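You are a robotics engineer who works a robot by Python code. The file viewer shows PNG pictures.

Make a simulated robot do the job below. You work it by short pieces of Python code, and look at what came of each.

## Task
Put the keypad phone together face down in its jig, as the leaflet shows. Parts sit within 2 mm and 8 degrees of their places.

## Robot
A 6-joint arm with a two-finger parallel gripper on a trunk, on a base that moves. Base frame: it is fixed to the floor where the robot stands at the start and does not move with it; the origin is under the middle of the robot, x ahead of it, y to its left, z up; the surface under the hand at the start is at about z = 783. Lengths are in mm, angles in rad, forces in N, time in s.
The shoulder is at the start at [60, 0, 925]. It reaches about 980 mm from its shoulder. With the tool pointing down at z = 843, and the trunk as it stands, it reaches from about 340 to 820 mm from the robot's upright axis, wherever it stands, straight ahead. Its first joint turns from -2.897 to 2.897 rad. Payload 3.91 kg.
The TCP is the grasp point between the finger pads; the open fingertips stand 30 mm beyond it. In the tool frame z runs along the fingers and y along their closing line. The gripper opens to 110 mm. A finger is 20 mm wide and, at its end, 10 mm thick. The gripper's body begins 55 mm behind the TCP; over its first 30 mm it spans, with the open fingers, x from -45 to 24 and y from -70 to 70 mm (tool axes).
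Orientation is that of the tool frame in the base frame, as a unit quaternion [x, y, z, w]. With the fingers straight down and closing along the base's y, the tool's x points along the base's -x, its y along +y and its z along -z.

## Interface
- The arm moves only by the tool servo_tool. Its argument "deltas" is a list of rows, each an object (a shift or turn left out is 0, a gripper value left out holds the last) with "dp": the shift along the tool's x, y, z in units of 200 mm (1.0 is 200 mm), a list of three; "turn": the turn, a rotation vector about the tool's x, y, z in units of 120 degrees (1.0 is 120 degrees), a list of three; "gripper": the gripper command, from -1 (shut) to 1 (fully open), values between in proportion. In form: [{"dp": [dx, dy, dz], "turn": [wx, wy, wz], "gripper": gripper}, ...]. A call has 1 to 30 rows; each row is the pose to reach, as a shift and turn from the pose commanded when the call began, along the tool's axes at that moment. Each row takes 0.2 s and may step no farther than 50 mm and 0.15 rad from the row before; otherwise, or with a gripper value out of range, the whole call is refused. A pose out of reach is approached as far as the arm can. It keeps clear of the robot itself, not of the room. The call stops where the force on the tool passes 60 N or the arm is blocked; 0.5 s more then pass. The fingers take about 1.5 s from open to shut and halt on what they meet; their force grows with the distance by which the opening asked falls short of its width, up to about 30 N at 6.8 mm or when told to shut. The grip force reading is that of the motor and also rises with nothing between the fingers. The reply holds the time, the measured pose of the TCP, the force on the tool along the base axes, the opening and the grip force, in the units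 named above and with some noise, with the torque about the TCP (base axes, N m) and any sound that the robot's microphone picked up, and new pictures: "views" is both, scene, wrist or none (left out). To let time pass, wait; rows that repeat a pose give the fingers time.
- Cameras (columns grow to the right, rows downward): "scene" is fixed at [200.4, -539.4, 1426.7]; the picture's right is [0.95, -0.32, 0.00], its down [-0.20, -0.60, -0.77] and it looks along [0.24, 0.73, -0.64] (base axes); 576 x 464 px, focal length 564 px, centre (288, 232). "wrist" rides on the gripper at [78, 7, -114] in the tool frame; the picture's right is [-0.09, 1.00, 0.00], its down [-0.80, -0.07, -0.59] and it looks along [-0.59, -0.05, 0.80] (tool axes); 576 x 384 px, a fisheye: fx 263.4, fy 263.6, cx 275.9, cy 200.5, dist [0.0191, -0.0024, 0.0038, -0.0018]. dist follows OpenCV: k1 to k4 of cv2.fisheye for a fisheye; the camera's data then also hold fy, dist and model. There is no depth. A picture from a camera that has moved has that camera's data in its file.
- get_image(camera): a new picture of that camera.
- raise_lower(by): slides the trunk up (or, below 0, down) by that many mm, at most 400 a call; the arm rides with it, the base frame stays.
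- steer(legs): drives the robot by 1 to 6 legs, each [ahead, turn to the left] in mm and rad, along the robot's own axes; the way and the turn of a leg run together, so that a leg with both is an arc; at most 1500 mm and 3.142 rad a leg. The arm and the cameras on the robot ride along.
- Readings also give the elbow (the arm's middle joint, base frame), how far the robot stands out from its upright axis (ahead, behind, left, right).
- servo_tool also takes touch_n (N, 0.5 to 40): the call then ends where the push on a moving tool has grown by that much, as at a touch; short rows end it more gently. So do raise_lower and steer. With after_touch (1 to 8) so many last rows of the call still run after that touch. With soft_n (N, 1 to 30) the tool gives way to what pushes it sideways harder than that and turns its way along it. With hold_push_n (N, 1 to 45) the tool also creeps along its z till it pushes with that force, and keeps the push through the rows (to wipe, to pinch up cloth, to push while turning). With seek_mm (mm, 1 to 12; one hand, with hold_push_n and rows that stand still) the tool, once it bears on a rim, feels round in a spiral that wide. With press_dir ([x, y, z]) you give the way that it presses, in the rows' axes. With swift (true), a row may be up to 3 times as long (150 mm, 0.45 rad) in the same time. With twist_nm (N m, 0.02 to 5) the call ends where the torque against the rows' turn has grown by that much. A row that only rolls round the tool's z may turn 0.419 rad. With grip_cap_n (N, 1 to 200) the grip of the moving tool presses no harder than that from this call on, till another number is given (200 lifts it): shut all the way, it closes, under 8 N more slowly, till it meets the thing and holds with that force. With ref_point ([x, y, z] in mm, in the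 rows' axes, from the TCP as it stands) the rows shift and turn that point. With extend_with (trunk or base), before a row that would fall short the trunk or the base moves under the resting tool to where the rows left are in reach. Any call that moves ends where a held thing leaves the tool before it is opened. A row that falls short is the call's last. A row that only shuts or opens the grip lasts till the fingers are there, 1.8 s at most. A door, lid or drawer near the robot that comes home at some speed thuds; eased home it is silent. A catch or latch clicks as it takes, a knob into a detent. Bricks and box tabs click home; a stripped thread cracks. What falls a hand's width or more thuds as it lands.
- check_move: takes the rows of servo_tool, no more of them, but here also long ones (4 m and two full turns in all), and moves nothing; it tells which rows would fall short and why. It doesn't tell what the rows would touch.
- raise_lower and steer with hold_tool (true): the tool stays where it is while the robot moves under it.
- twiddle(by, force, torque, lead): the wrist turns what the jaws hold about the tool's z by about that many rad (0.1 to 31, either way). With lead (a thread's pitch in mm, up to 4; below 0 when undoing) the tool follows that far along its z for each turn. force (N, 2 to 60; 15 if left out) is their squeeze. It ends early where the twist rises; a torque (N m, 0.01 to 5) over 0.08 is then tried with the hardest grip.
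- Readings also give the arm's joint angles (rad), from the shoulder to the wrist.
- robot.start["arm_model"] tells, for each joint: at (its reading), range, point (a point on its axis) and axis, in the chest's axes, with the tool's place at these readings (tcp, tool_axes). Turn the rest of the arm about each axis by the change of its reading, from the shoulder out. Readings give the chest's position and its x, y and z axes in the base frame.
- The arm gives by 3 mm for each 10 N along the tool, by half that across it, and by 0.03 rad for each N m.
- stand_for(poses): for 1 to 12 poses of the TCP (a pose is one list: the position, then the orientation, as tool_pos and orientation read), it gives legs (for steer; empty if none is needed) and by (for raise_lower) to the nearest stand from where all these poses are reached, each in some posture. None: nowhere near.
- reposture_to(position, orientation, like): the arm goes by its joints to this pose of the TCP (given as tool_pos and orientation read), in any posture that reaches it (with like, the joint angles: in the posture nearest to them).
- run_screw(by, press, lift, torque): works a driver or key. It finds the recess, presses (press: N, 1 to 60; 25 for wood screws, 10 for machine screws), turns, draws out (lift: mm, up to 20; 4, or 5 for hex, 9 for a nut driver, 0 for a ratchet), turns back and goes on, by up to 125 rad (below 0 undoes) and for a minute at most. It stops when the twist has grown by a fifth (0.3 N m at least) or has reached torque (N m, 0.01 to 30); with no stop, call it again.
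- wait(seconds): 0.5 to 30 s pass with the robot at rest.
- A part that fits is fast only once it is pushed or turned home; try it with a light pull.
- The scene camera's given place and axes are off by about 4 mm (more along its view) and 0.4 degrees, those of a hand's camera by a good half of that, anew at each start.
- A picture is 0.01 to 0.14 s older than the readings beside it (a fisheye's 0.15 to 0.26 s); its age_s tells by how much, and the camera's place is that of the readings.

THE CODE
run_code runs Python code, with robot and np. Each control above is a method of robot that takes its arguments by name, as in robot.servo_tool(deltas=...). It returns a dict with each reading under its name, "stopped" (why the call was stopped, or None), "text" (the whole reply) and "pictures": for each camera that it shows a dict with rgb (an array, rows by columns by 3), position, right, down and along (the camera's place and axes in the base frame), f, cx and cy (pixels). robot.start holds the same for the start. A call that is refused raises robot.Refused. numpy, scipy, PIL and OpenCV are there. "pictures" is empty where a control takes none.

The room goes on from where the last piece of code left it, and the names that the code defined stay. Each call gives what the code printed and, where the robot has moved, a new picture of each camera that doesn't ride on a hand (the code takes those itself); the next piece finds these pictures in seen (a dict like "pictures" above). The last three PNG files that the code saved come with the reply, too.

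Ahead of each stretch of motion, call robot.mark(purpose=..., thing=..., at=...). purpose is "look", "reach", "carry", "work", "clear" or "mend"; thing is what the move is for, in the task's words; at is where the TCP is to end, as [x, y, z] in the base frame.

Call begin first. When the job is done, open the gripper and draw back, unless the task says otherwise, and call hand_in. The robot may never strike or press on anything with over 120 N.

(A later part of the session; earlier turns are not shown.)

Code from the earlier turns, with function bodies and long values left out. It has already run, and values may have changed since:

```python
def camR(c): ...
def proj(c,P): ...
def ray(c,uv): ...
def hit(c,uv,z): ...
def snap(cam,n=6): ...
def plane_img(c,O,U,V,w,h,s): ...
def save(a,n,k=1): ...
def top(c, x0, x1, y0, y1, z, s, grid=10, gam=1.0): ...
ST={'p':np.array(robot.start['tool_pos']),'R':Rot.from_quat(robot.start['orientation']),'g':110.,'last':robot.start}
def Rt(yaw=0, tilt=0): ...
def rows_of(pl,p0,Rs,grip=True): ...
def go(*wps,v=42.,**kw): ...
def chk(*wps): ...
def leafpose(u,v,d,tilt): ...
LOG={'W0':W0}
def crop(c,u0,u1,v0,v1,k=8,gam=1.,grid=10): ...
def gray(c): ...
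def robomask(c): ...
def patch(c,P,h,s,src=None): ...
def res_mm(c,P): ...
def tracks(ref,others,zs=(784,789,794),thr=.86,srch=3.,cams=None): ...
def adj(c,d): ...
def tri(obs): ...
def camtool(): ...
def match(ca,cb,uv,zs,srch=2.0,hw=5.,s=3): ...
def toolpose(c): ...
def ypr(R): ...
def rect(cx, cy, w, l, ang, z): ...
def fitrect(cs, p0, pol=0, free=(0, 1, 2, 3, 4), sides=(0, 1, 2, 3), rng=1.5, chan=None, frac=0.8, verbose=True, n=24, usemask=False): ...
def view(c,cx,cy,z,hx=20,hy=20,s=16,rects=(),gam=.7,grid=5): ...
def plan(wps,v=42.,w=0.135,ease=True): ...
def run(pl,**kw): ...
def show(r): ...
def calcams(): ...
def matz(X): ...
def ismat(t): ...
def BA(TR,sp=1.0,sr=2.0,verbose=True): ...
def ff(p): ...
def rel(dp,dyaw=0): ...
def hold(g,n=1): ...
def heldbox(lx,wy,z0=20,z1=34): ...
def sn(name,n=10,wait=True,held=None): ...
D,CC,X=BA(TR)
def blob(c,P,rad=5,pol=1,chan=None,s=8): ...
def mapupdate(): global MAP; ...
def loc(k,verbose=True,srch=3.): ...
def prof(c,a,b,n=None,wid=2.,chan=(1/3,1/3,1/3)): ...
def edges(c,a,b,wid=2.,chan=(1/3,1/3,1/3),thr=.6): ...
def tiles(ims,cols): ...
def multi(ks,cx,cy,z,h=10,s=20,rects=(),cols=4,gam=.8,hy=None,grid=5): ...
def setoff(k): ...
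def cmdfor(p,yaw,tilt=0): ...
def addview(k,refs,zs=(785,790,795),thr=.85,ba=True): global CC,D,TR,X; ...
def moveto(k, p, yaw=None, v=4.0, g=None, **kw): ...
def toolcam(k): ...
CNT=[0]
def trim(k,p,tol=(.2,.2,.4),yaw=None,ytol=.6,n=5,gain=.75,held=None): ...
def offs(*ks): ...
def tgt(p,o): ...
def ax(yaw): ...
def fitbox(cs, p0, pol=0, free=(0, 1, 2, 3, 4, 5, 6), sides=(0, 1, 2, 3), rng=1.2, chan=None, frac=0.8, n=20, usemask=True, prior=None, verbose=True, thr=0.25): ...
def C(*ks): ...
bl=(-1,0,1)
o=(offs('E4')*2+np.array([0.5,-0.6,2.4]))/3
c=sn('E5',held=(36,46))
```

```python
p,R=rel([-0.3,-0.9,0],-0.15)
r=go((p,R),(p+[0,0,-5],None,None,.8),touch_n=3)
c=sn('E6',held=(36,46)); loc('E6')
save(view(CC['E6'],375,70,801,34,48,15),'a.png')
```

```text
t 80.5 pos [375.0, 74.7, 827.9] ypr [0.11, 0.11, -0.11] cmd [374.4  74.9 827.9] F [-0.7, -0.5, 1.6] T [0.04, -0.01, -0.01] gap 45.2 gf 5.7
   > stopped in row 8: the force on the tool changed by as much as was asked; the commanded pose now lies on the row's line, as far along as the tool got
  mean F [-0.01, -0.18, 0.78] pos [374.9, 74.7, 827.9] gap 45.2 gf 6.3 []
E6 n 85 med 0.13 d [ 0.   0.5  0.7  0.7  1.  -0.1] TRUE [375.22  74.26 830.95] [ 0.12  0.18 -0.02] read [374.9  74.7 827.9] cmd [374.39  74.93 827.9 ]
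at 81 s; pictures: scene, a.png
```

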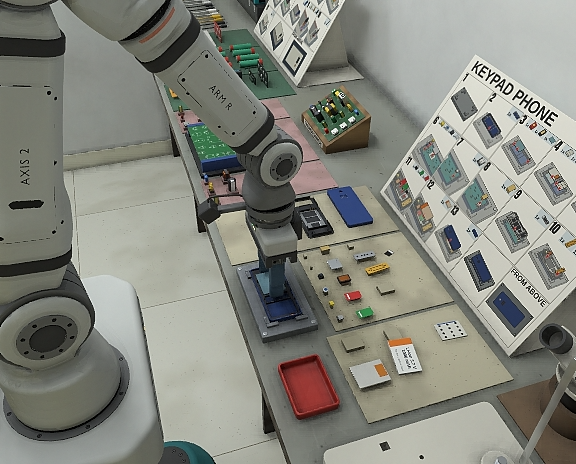

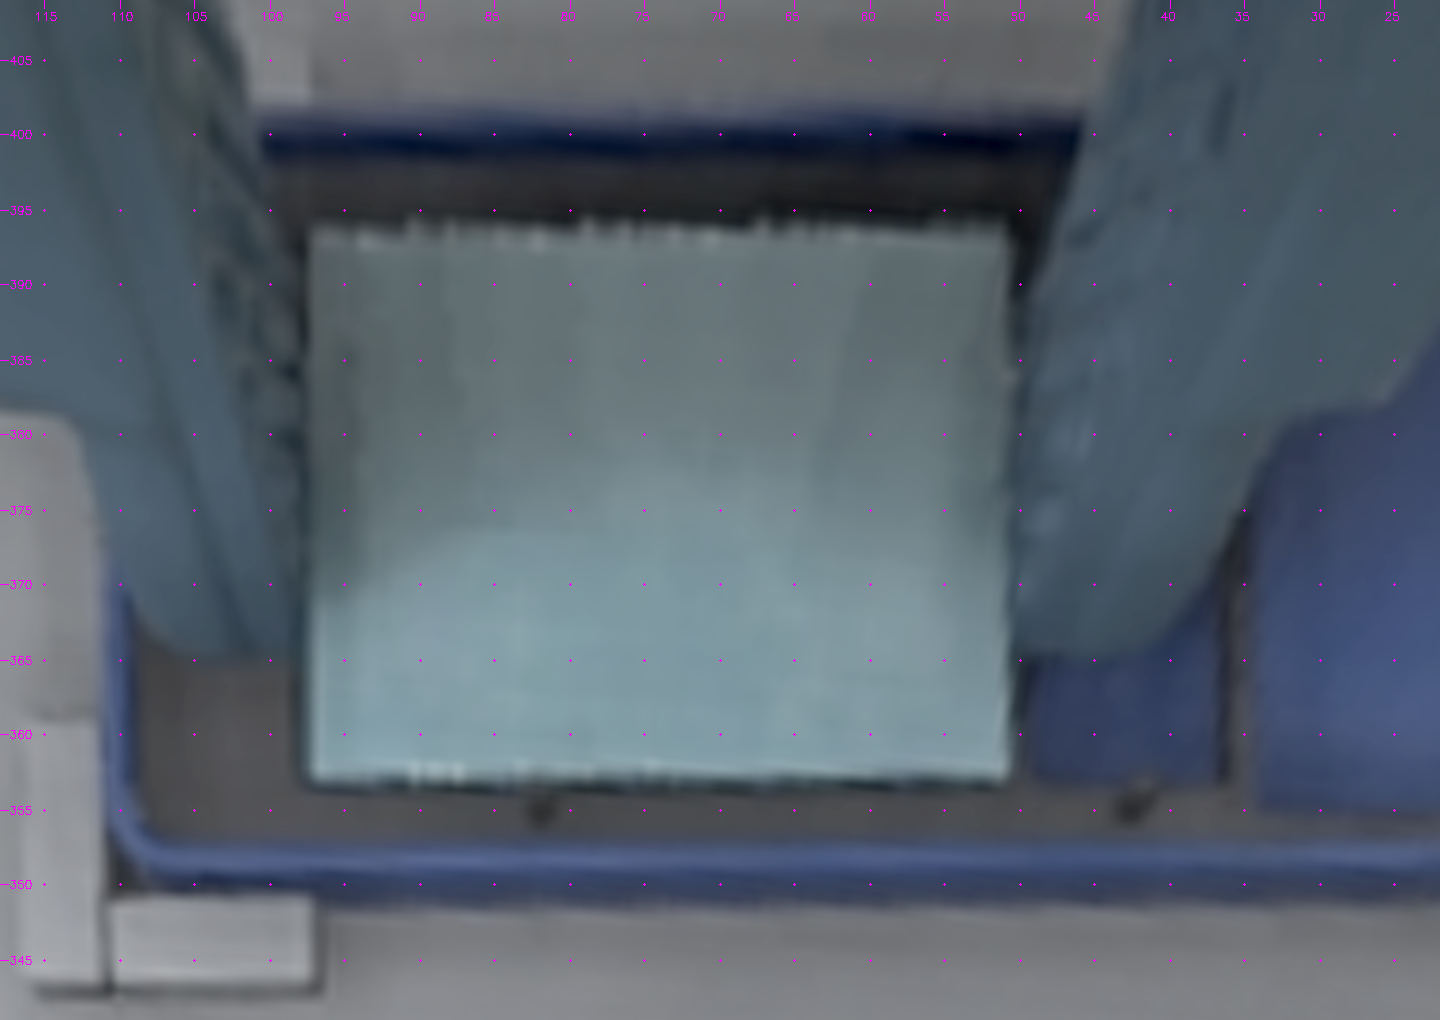

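```python
def trim(k,p,tol=(.25,.25,.5),yaw=None,ytol=.5,n=3,gain=.85,held=None):
    p=np.array(p,float)
    for i in range(n+1):
        p0,R0_=toolpose(CC[k]); e=p-p0; ey=0 if yaw is None else yaw-ypr(R0_)[0]
        if ((abs(e)<=tol).all() and abs(ey)<ytol) or i==n: break
        d=e*gain*(abs(e)>np.array(tol)*.5); L=np.linalg.norm(d)
        if 0<L<.55: d*=.55/L
        q,R=rel(d,ey if abs(ey)>=ytol else 0)
        r=robot.servo_tool(deltas=rows_of([(q,R,0)],ST['p'],ST['R'],False)); ST['p'],ST['R']=q,R; ST['last']=r
        if 'heard' in r['text'] or r['stopped']: show(r)
        CNT[0]+=1; k='T%d'%CNT[0]; sn(k,6,held=held); loc(k); print('   moved',d.round(2),'got',(toolpose(CC[k])[0]-p0).round(2))
    print('err',(p-toolpose(CC[k])[0]).round(2),k); return k
k=trim('E6',[375.25,75.0,830.9],tol=(.28,.28,.8),n=3,held=(36,46))
```

```text
mean F [-0.3, -0.64, 0.42] pos [376.3, 74.9, 828.7] gap 45.6 gf 6.1 []
T8 n 86 med 0.13 d [ 0.6 -0.9  0.8  0.5  1.1 -0.2] TRUE [375.54  75.23 830.71] [0.13 0.15 0.01] read [376.3  74.9 828.7] cmd [374.39  75.56 827.9 ]
   moved [ 0.    0.63 -0.  ] got [ 0.32  0.97 -0.24]
  mean F [1.11, -0.4, 0.53] pos [375.9, 75.2, 828.7] gap 45.6 gf 6.0 []
T9 n 89 med 0.17 d [ 0.3  0.4 -0.2  0.4  2.7  0.1] TRUE [375.11  75.47 830.78] [0.11 0.09 0.01] read [375.9  75.2 828.7] cmd [373.96  75.22 827.9 ]
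   moved [-0.43 -0.34  0.  ] got [-0.44  0.23  0.07]
  mean F [1.0, 0.73, 0.75] pos [375.9, 74.5, 828.7] gap 45.6 gf 5.6 []
T10 n 84 med 0.12 d [-0.3 -0.6  1.   0.1 -0.8  1.4] TRUE [375.09  74.73 830.76] [0.09 0.11 0.06] read [375.9  74.5 828.7] cmd [374.12  74.69 827.9 ]
   moved [ 0.16 -0.53  0.  ] got [-0.02 -0.74 -0.02]
err [0.16 0.27 0.14] T10
at 84 s; pictures: scene
```

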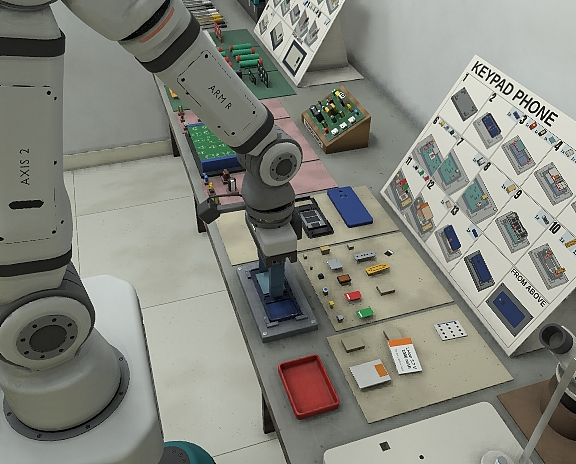

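```python
robot.mark(purpose='clear',thing='window',at=[375,74.5,829])
run(hold(49))
c=sn('E7'); loc('E7')
save(np.vstack([view(CC[k],375,72,800.6,28,44,15) for k in('T10','E7')]),'a.png')
```

```text
t 85.1 pos [374.6, 74.1, 828.4] ypr [-0.23, -0.11, 0.0] cmd [374.1  74.7 827.9] F [0.0, -0.2, 1.3] T [-0.04, -0.01, 0.0] gap 49.0 gf 0.0
   > mean force: [0.6, -3.36, 0.78]
  mean F [0.65, -0.25, -0.08] pos [374.6, 74.0, 828.4] gap 49.0 gf 0.0 []
E7 n 81 med 0.16 d [ 0.2 -0.3  0.4 -0.5 -0.1 -0.6] TRUE [374.32  74.15 830.81] [-0.27 -0.09  0.19] read [374.6  74.  828.4] cmd [374.12  74.69 827.9 ]
at 86 s; pictures: scene, a.png
```

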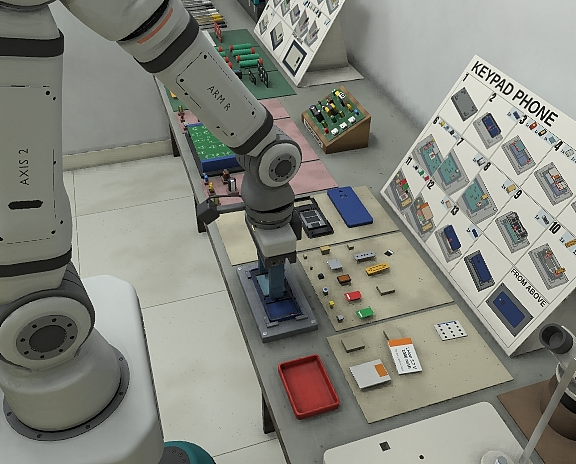

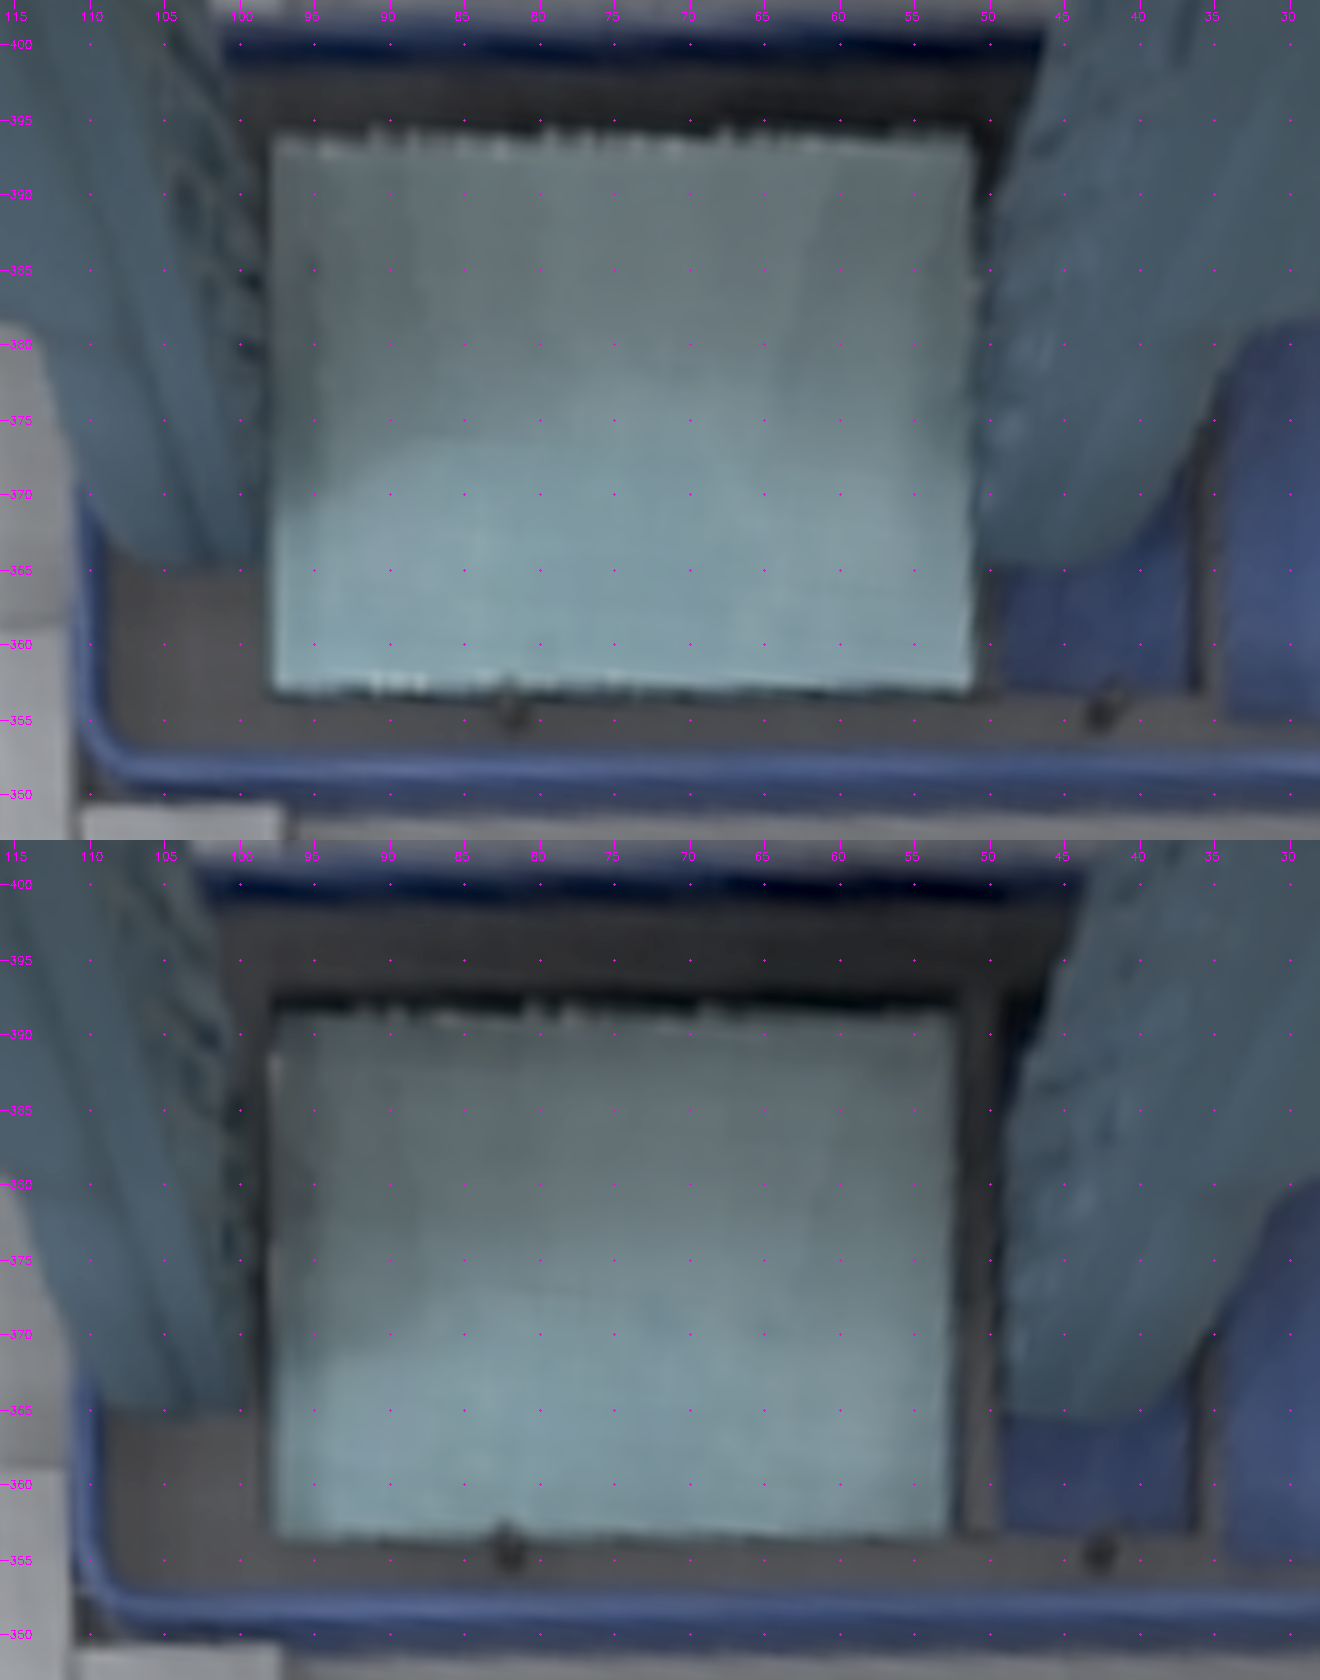

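```python
robot.mark(purpose='reach',thing='display',at=[454.3,-127,821])
o=np.array([0.8,-0.5,2.8])
go((ST['p']+[0,-0.8,5],None,49,5),(ST['p']+[2,-6,20],None,49,15),([445,-110,852],Rt(80),57),(tgt([454.3,-127,834],o),Rt(90),57,20),grip_cap_n=200)
c=sn('F1'); addview('F1',['E1','C6','W0','S1','E4'])
dp=fitbox(C('F1','E1','W0','S1'),(454.3,-127,46,36,0,794,2),pol=1,chan=(-1,0,1),rng=1.5)
save(c['rgb'][::-1,::-1],'a.png',2)
save(multi(['F1','E1'],455,-128,794,h=32,s=11,cols=2,hy=32,grid=5,rects=[dp[:6]]),'b.png')
```

```text
t 89.7 pos [453.7, -127.3, 831.3] ypr [90.0, -0.08, 0.08] cmd [ 453.5 -126.5  831.2] F [-1.3, 0.1, 0.2] T [0.0, -0.01, 0.02] gap 56.9 gf 0.0
  mean F [0.05, -0.19, -0.08] pos [453.9, -127.0, 831.1] gap 56.9 gf 0.2 []
mount [-1.05  1.22  0.82  0.91  3.86 -2.61] median px 0.065 mat pts 75 tracks 645
  F1 37 [ 0.25  0.14 -0.48 -0.03 -0.29 -0.86]
map 440
F1 TRUE [ 454.11 -126.09  833.95] [89.94 -0.03  0.03] read [ 453.9 -127.   831.1] cmd [ 453.5 -126.5  831.2] [90.  0.  0.]
box [454.63, -126.65, 46.16, 36.07, 0.04, 793.71, 1.74] {(0, 0): (20, 0.0), (0, 1): (20, 0.0), (0, 2): (1, -0.91), (0, 3): (6, -0.01), (1, 0): (2, -0.1), (1, 1): (15, 0.0), (1, 3): (3, -0.31), (2, 0): (20, 0.16), (2, 1): (20, 0.05), (2, 2): (20, 0.08), (2, 3): (3, 0.19), (3, 0): (20, 0.0), (3, 1): (20, -0.05), (3, 3): (5, -0.01)}
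at 90 s; pictures: scene, a.png, b.png
```

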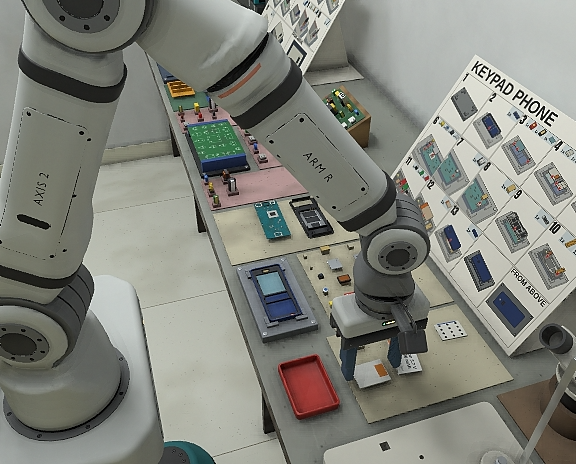

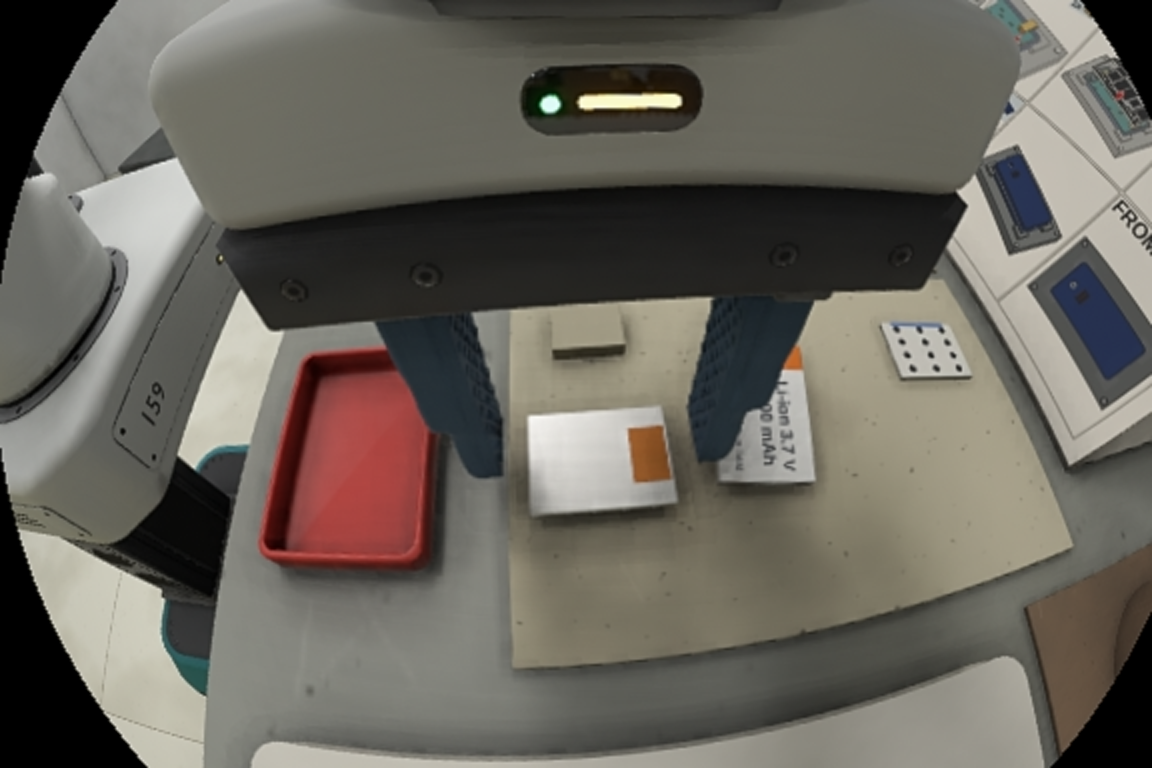

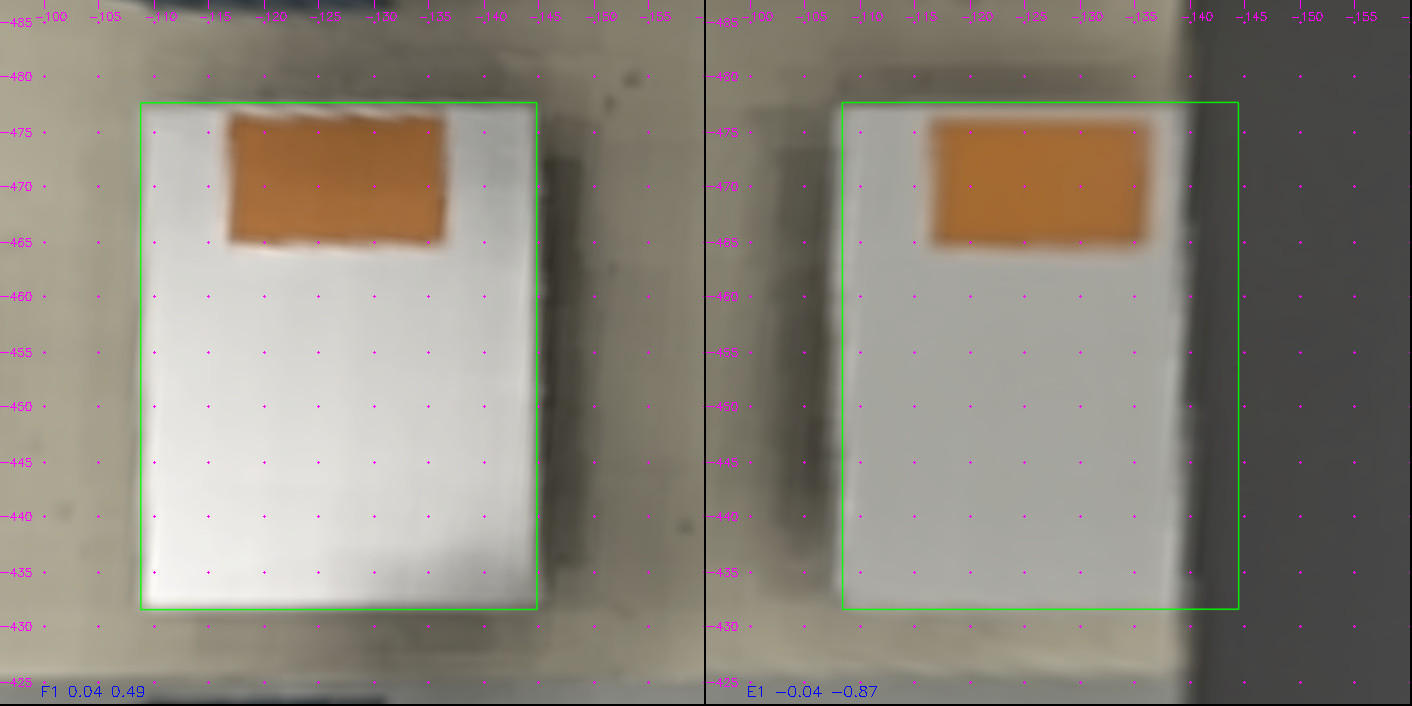

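```python
save(multi(['F1','E1','W0','S1'],512,-108,792,h=36,s=9,cols=2,hy=46,grid=5),'b.png')
```

```text
at 90 s; pictures: b.png
```

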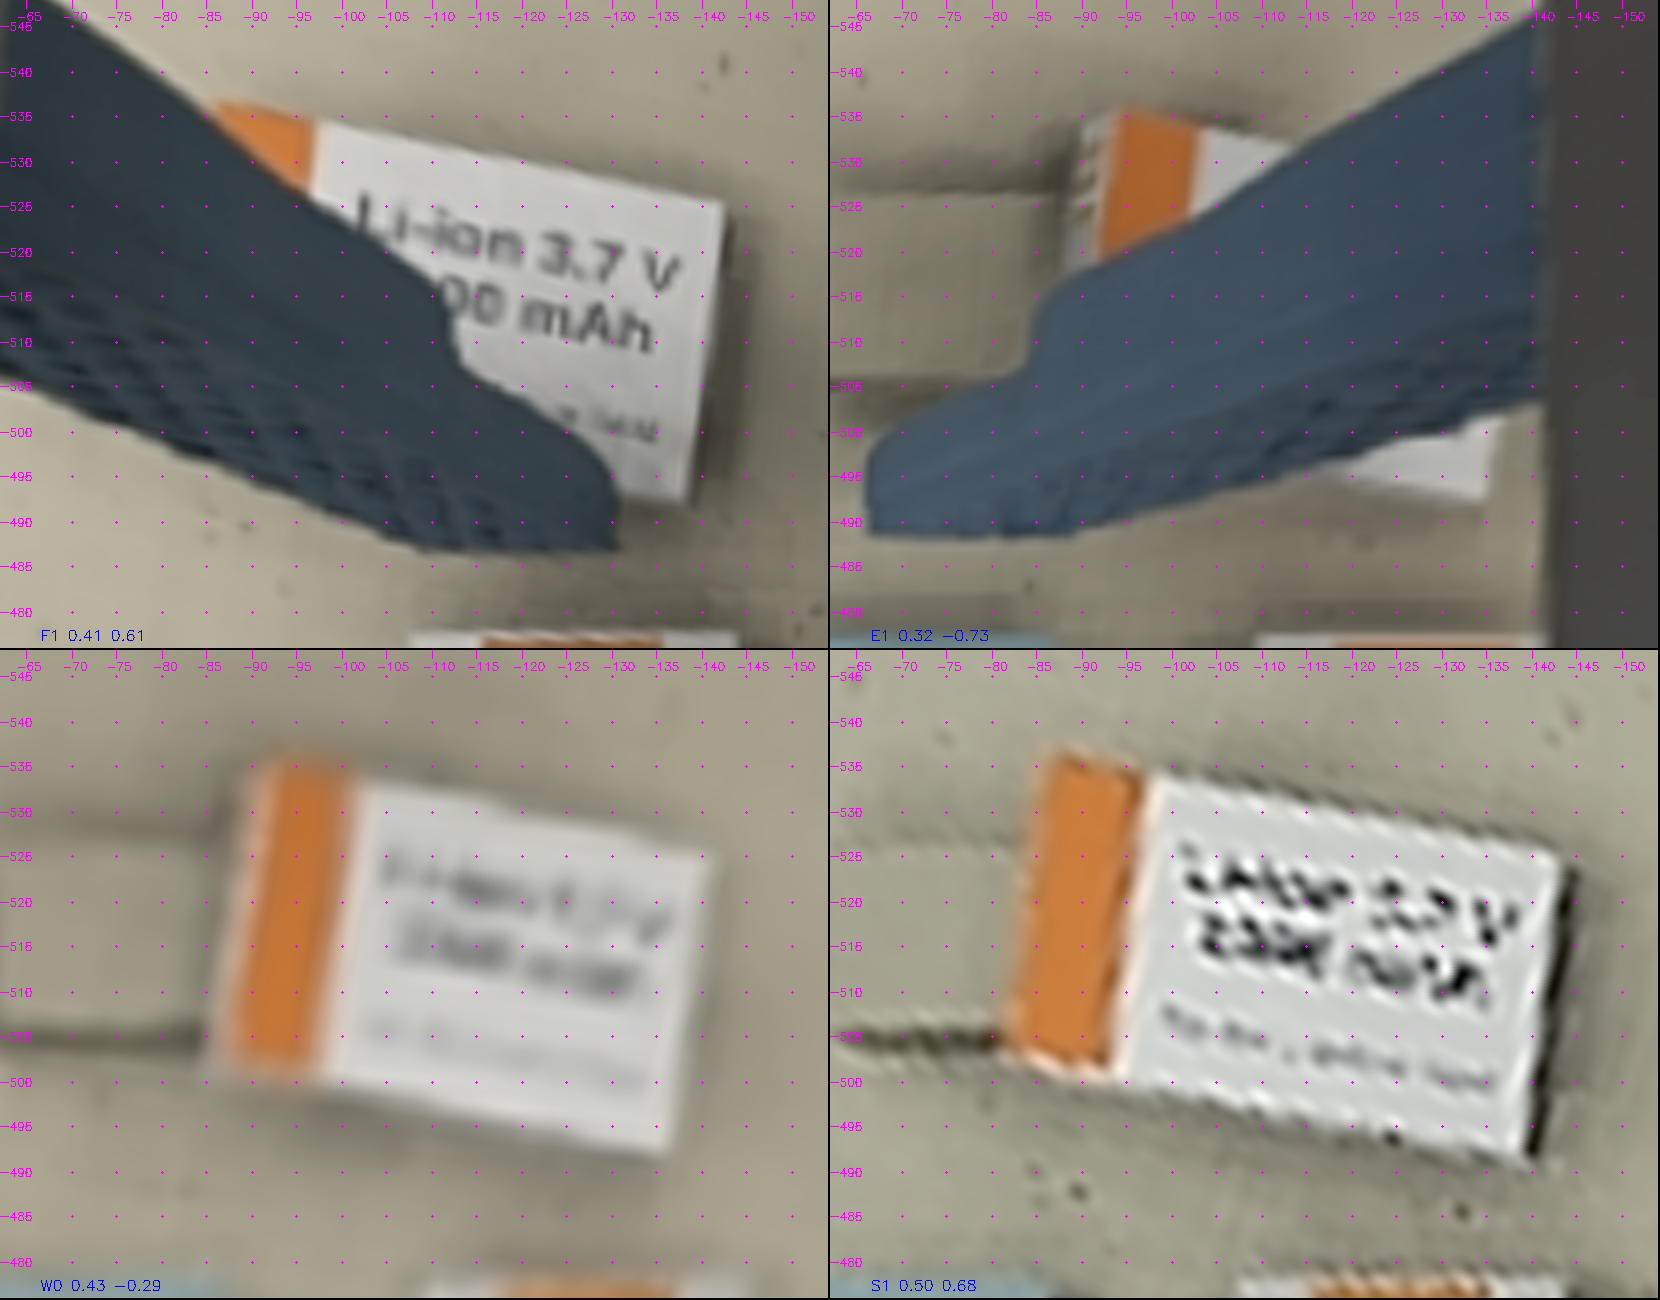

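```python
o=(offs('F1')*2+np.array([0.6,0,2.8]))/3
go((tgt([454.5,-126.65,828],o),None,52,2),(tgt([454.5,-126.65,822.0],o),None,52,3))
c=sn('F2'); loc('F2')
k=trim('F2',[454.6,-126.65,822.0],tol=(1.0,1.5,.55),n=2)
```

```text
t 91.4 pos [455.2, -126.5, 820.6] ypr [90.0, -0.08, 0.08] cmd [ 453.9 -126.9  819.2] F [-0.5, 0.4, 0.0] T [-0.03, -0.01, -0.01] gap 52.0 gf 0.0
  mean F [0.19, 0.31, 0.05] pos [455.0, -126.5, 820.8] gap 52.0 gf 0.1 []
F2 n 34 med 0.16 d [-0.2  0.8  0.8 -0.7 -0.1 -1.2] TRUE [ 454.88 -126.88  822.7 ] [89.91 -0.02  0.04] read [ 455.  -126.5  820.8] cmd [ 453.9  -126.92  819.24]
  mean F [0.04, 0.14, -0.2] pos [454.7, -127.2, 818.5] gap 52.0 gf 0.1 []
T11 n 31 med 0.17 d [-0.4  0.1  0.4 -0.6 -0.7  0. ] TRUE [ 454.93 -126.88  821.55] [89.92 -0.02  0.02] read [ 454.7 -127.2  818.5] cmd [ 453.9  -126.92  818.64]
   moved [-0.    0.   -0.59] got [ 0.06  0.01 -1.15]
err [-0.33  0.23  0.45] T11
at 93 s; pictures: scene
```

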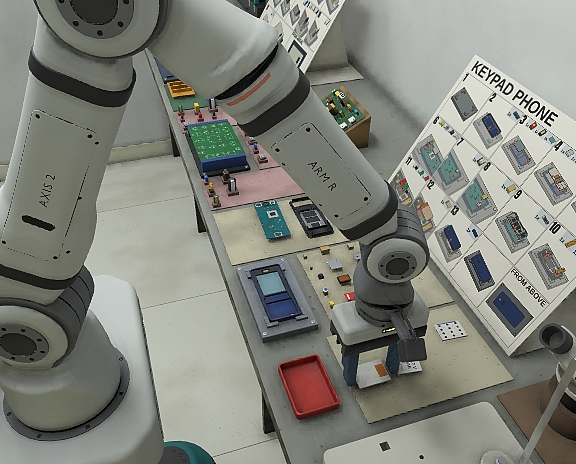

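```python
r=run(hold(0),grip_cap_n=5)
c=sn('F3'); pE,RE=loc('F3')
O0=np.array([0.85,-0.35,2.7])
if 44<ST['last']['finger_gap']<47:
    robot.mark(purpose='carry',thing='display',at=[374.9,75,828])
    go((ST['p']+[0,0,16],None,None,16),([385,55,850],Rt(10)),(tgt([374.9,74.8,837],O0),Rt(0),None,14))
    c=sn('F4',held=(36,46)); loc('F4')
    for k in('F3','F4'):
        ih=fitrect([toolcam(k)],(0,0,46,36,0,793.8-pE[2]),sides=(0,2),free=(1,3,4))
        ih=fitrect([toolcam(k)],(-15.8,0,12,20,0,793.9-pE[2]),pol=1,chan=(1,0,-1),sides=(0,2,3),free=(0,1,3,4))
    save(view(CC['F4'],375,72,800.6,28,44,15),'a.png')
    save(view(toolcam('F4'),0,0,793.8-pE[2],28,28,15),'b.png')
```

```text
t 94.0 pos [455.3, -127.3, 818.9] ypr [90.0, 0.0, 0.0] cmd [ 453.9 -126.9  818.6] F [0.3, -0.1, 1.2] T [0.02, 0.02, -0.02] gap 45.8 gf 3.6
   > mean force: [0.14, 0.0, 0.01]
  mean F [0.09, -0.05, 0.46] pos [455.3, -127.3, 818.9] gap 45.8 gf 3.0 []
F3 n 33 med 0.25 d [ 0.5  0.8  0.5 -0.8 -1.9 -2. ] TRUE [ 454.95 -126.95  822.  ] [89.91 -0.01 -0.07] read [ 455.3 -127.3  818.9] cmd [ 453.9  -126.92  818.64]
t 97.9 pos [375.5, 75.6, 834.6] ypr [0.11, -0.0, 0.11] cmd [374.   75.1 834.3] F [-0.2, 0.6, -0.1] T [-0.01, 0.01, -0.04] gap 45.8 gf 3.9
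  mean F [0.14, -0.14, -0.05] pos [375.3, 75.6, 834.7] gap 45.8 gf 3.6 []
F4 n 96 med 0.16 d [ 1.5 -0.3  0.5 -0.   0.8  0.1] TRUE [375.31  75.06 837.22] [0.31 0.06 0.15] read [375.3  75.6 834.7] cmd [374.05  75.15 834.3 ]
rect [  0.    -0.03  46.    35.73   0.23 -28.2 ] n [24, 24] res [-0.05, -0.0] mad 0.19
rect [-16.26  -0.46  12.    19.77   0.37 -28.1 ] n [24, 24, 24] res [-0.0, 0.01, 0.0] mad 0.1
rect [  0.    -0.24  46.    36.07   0.28 -28.2 ] n [24, 24] res [0.0, 0.0] mad 0.1
rect [-16.26  -0.4   12.    19.65   0.08 -28.1 ] n [24, 24, 24] res [-0.0, -0.0, 0.01] mad 0.08
at 98 s; pictures: scene, a.png, b.png
```

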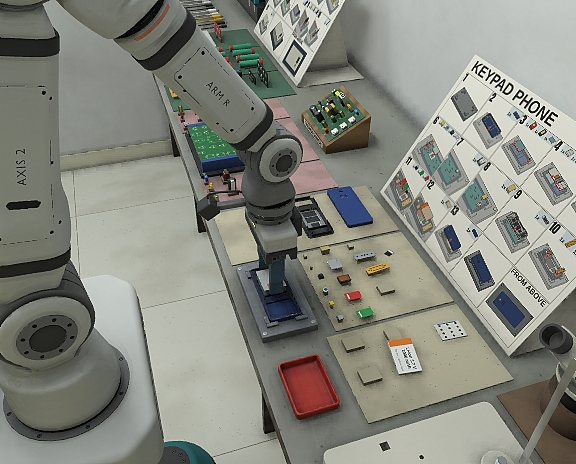

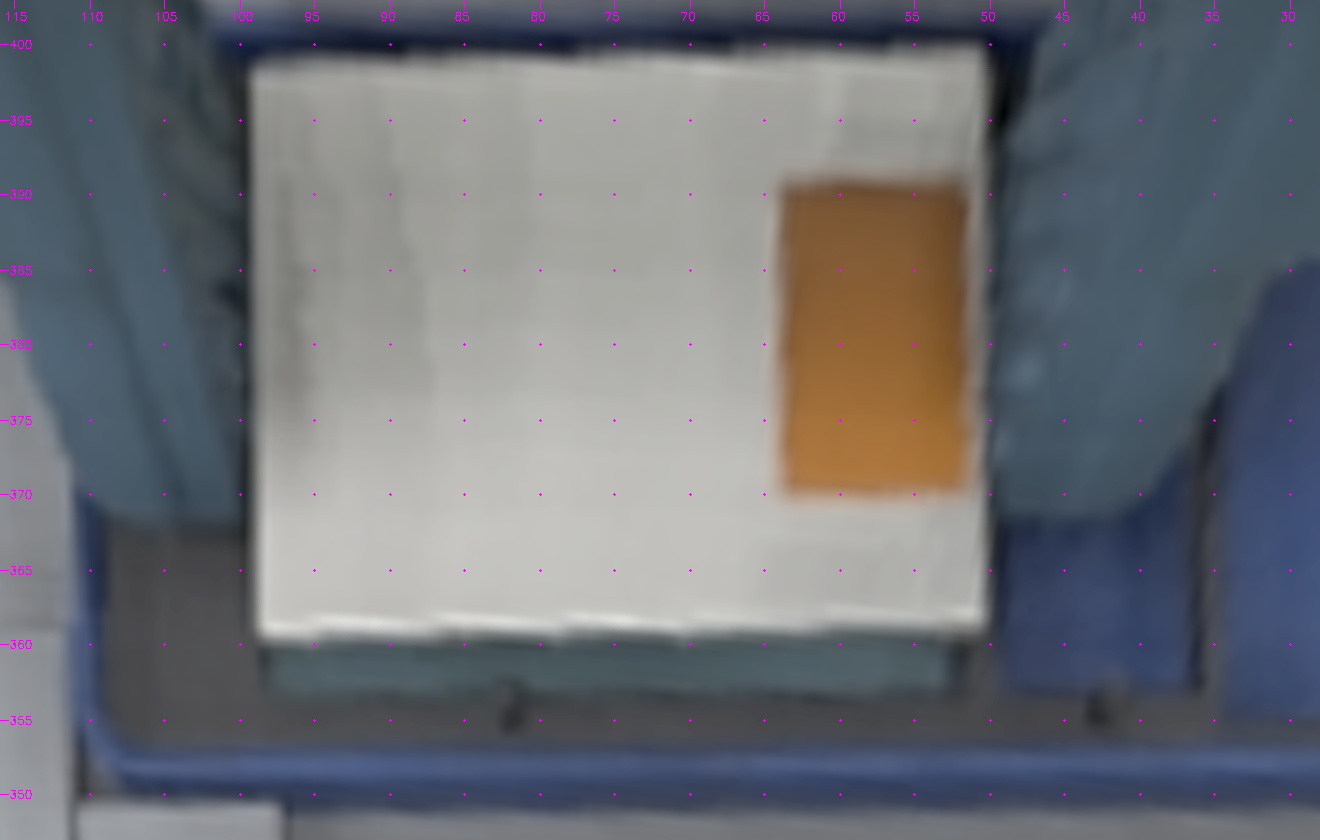

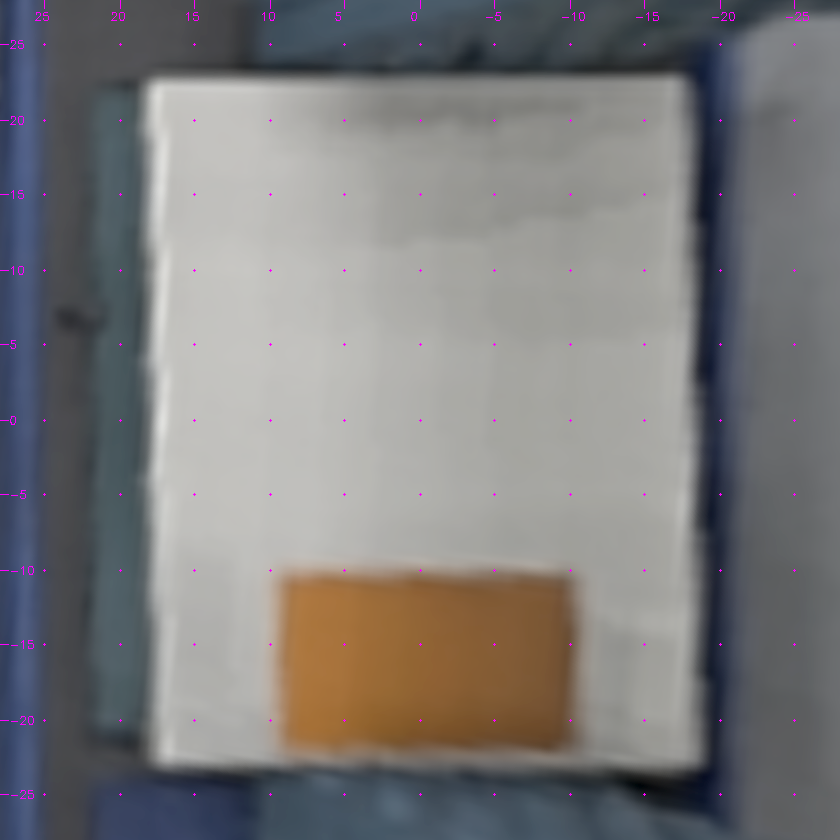

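```python
O0=np.array([0.95,-0.3,2.75])
r=go((tgt([374.45,74.8,833.5],O0),Rt(-0.35),None,2),(tgt([374.45,74.8,827],O0),None,None,.8),touch_n=3)
c=sn('F5',held=(36,46)); pE,RE=loc('F5')
save(view(CC['F5'],375,72,800.6,28,44,15),'a.png')
```

```text
t 100.4 pos [375.1, 76.4, 829.2] ypr [-0.23, 0.0, 0.11] cmd [373.5  75.1 829.2] F [0.2, 0.7, 1.2] T [-0.04, 0.01, 0.02] gap 45.8 gf 3.3
   > stopped in row 7: the force on the tool changed by as much as was asked; the commanded pose now lies on the row's line, as far along as the tool got
  mean F [0.19, -0.01, 1.31] pos [375.1, 76.4, 829.2] gap 45.8 gf 3.3 []
F5 n 85 med 0.16 d [-0.2  0.7 -0.4  0.3  0.4 -0.2] TRUE [375.22  75.2  830.91] [-0.13  0.08  0.15] read [375.1  76.4 829.2] cmd [373.5  75.1 829.2]
at 101 s; pictures: scene, a.png
```

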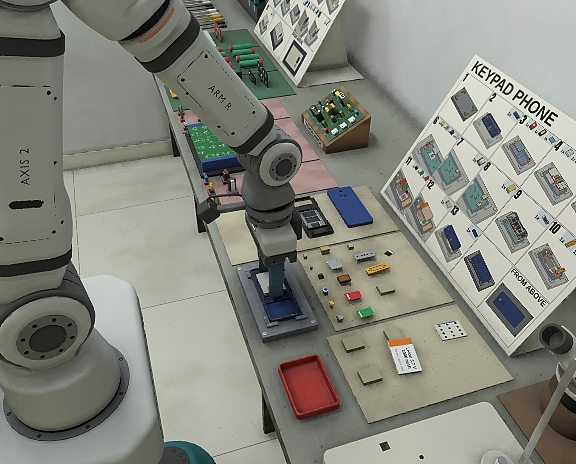

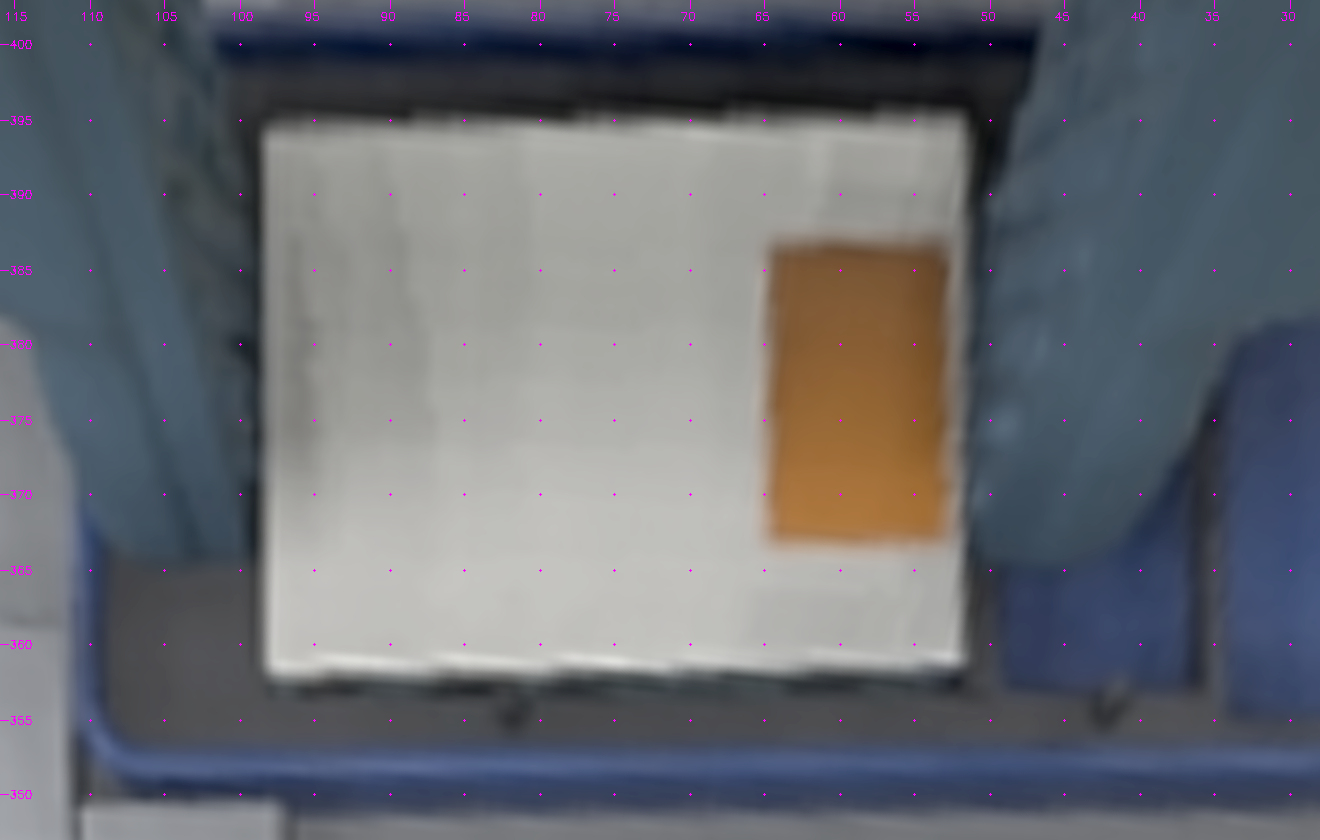

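```python
for k in('B6','C1','C6','D1'):
    c=CC[k]; print(k)
    print('   -x',edges(c,[354,70,800.6],[361,70,800.6],6,thr=1.5),'+x',edges(c,[390,70,800.6],[396,70,800.6],6,bl,1.2),'-y',edges(c,[375,47,800.6],[375,56,800.6],10,thr=1.2),'+y',edges(c,[387,95,800.6],[387,102,800.6],3,bl,.8))
print(edges(CC['F5'],[346,70,800.6],[361,70,800.6],6,thr=1.0),edges(CC['F5'],[352,25,800.6],[361,25,800.6],6,bl,1.0),edges(CC['C6'],[352,25,800.6],[361,25,800.6],6,thr=1.0))
```

```text
B6
   -x [(356.3, -3.0), (357.6, 2.3)] +x [(393.3, -2.0)] -y [(51.7, -2.5), (53.2, 2.9)] +y [(98.3, -1.6)]
C1
   -x [(356.7, -3.1), (358.8, 3.4)] +x [(393.3, -2.1)] -y [(51.8, -3.1), (54.3, 2.4)] +y [(98.3, -1.9)]
C6
   -x [(356.5, -4.8), (357.6, 5.9)] +x [(393.4, -2.0)] -y [(49.1, -1.4), (51.4, -2.5), (52.4, 3.8)] +y [(96.3, -3.9)]
D1
   -x [(356.7, -3.5), (357.6, 2.0)] +x [(393.0, -2.3)] -y [(51.8, -3.7), (54.4, 2.8)] +y [(98.4, -2.1)]
[(348.8, -3.6), (351.4, 2.5), (352.8, -1.7), (358.3, 13.9), (359.4, -1.6)] [(353.2, -2.2), (355.3, 1.7)] [(354.6, -2.7), (355.7, 3.6)]
at 101 s; pictures: none, as the robot has not moved
```

```python
k=trim('F5',[374.7,75.1,830.9],tol=(.25,.3,.8),n=2,held=(36,46))
print(edges(CC[k],[346,70,800.6],[361,70,800.6],6,thr=1.0),edges(CC[k],[352,25,800.6],[361,25,800.6],6,bl,1.0))
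save(view(CC[k],375,72,800.6,28,44,15),'a.png')
```

```text
mean F [-0.49, 0.06, 0.53] pos [375.2, 74.5, 828.4] gap 45.8 gf 3.2 []
T12 n 86 med 0.16 d [ 0.6  0.8 -0.3  0.6  0.9  0.2] TRUE [374.81  74.34 830.83] [-0.18  0.04  0.16] read [375.2  74.5 828.4] cmd [372.95  75.1  829.2 ]
   moved [-0.55 -0.   -0.  ] got [-0.41 -0.86 -0.08]
  mean F [0.24, -0.21, 0.74] pos [373.8, 76.0, 829.1] gap 45.8 gf 3.2 []
T13 n 86 med 0.13 d [ 0.4  0.1  1.1  0.9 -0.1 -1.3] TRUE [374.26  75.52 831.03] [-0.16  0.11  0.13] read [373.8  76.  829.1] cmd [372.95  75.74 829.2 ]
   moved [-0.    0.64  0.  ] got [-0.55  1.18  0.2 ]
err [ 0.44 -0.42 -0.13] T13
[(348.7, -3.8), (351.3, 1.9), (352.8, -1.8), (356.0, -1.0), (357.4, 14.0), (358.5, -1.3)] [(353.1, -2.1), (355.2, 1.9)]
at 103 s; pictures: scene, a.png
```

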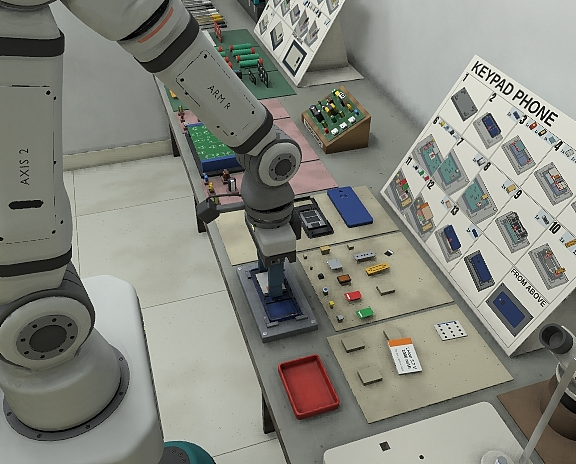

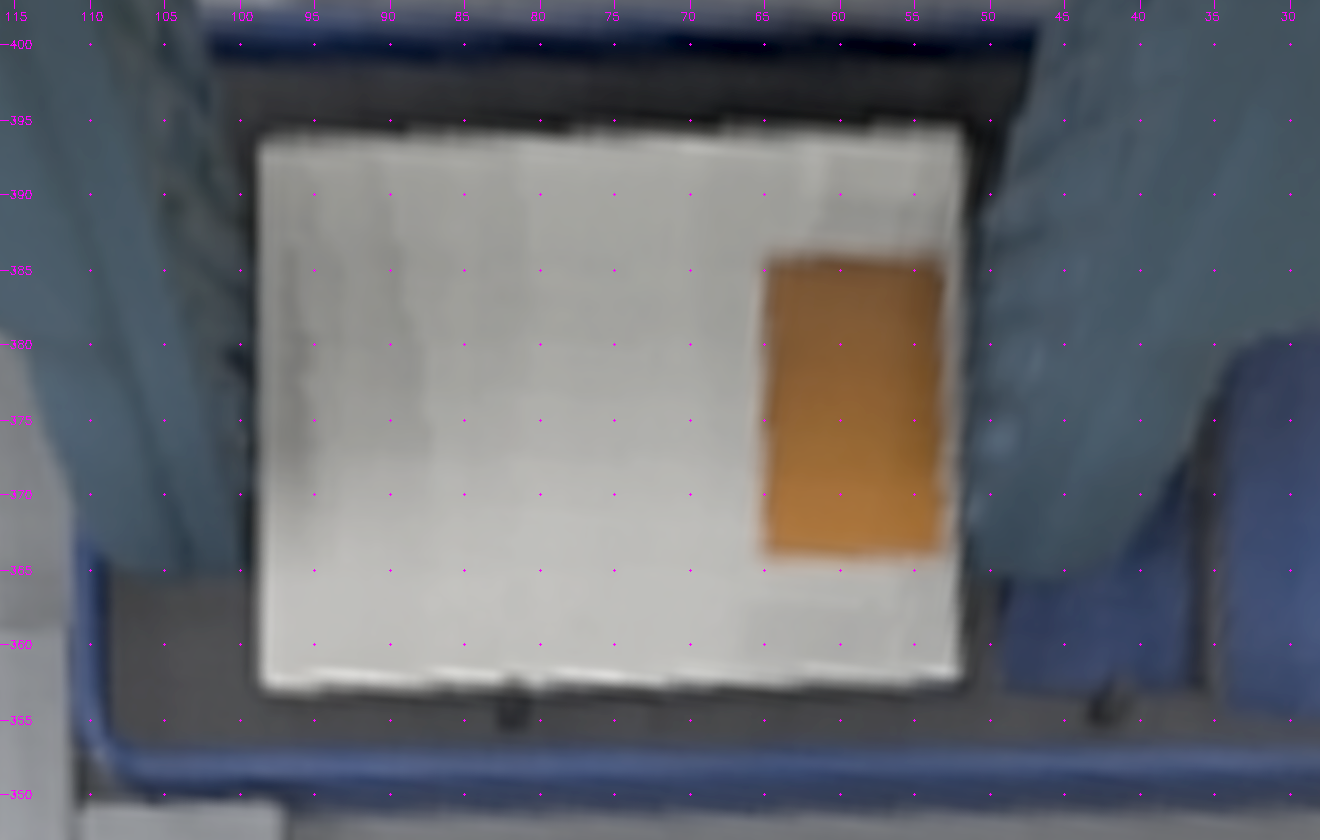

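```python
def trim(ks,p,tol=(.28,.28,.5),yaw=None,ytol=.5,n=3,held=None,contact=False,prior=None):
    ks=list(ks) if isinstance(ks,(list,tuple)) else [ks]; p=np.array(p,float); k=ks[-1]
    for i in range(n+1):
        p0,R0_=toolpose(CC[k]); e=p-p0; ey=0 if yaw is None else yaw-ypr(R0_)[0]
        if ((abs(e)<=tol).all() and abs(ey)<ytol) or i==n: break
        os_=[toolpose(CC[j])[0]-LOG[j]['cmd'][0] for j in ks]+([np.array(prior)]*2 if prior is not None else [])
        d=p-np.mean(os_,0)-ST['p']
        if contact: d[2]=0
        L=np.linalg.norm(d)
        if L<.56:
            sg=(np.sign(e[2]) or 1) if not contact else (-1 if ST['last']['mean force'][2]<1.5 else 1)
            d[2]=sg*np.sqrt(.56**2-d[0]**2-d[1]**2)
        q,R=rel(d,ey if abs(ey)>=ytol else 0)
        r=robot.servo_tool(deltas=rows_of([(q,R,0)],ST['p'],ST['R'],False)); ST['p'],ST['R']=q,R; ST['last']=r
        if 'heard' in r['text'] or r['stopped']: show(r)
        CNT[0]+=1; k='T%d'%CNT[0]; sn(k,6,held=held); loc(k); ks.append(k); print('   moved',d.round(2),'got',(toolpose(CC[k])[0]-p0).round(2))
    print('err',(p-toolpose(CC[k])[0]).round(2),k); return k
k=trim(['F4','F5','T12','T13'],[374.7,75.1,830.9],tol=(.28,.3,.8),n=3,held=(36,46),contact=True)
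save(view(CC[k],375,72,800.6,28,44,15),'a.png')
```

```text
mean F [0.02, -0.33, 0.57] pos [373.8, 76.0, 829.1] gap 45.8 gf 3.3 []
T14 n 86 med 0.13 d [ 0.4  0.   1.1  0.9 -0.1 -1.4] TRUE [374.27  75.52 831.03] [-0.16  0.11  0.13] read [373.8  76.  829.1] cmd [373.16  75.34 828.87]
   moved [ 0.21 -0.4  -0.33] got [ 0.01  0.   -0.01]
  mean F [0.8, 0.14, 0.14] pos [374.7, 75.0, 828.6] gap 45.8 gf 2.9 []
T15 n 83 med 0.17 d [-0.4 -0.2  1.2  0.5  1.1 -0.5] TRUE [374.26  74.68 830.9 ] [-0.17  0.1   0.2 ] read [374.7  75.  828.6] cmd [373.25  75.26 828.32]
   moved [ 0.09 -0.08 -0.55] got [-0.01 -0.84 -0.13]
  mean F [0.21, 0.11, 3.71] pos [374.7, 75.0, 828.5] gap 45.8 gf 3.1 []
T16 n 85 med 0.15 d [-0.3 -0.2  1.   0.5  0.6 -0.6] TRUE [374.23  74.67 830.97] [-0.19  0.12  0.13] read [374.7  75.  828.5] cmd [373.32  75.33 827.77]
   moved [ 0.07  0.07 -0.55] got [-0.03 -0.01  0.07]
err [ 0.47  0.43 -0.07] T16
at 106 s; pictures: scene, a.png
```

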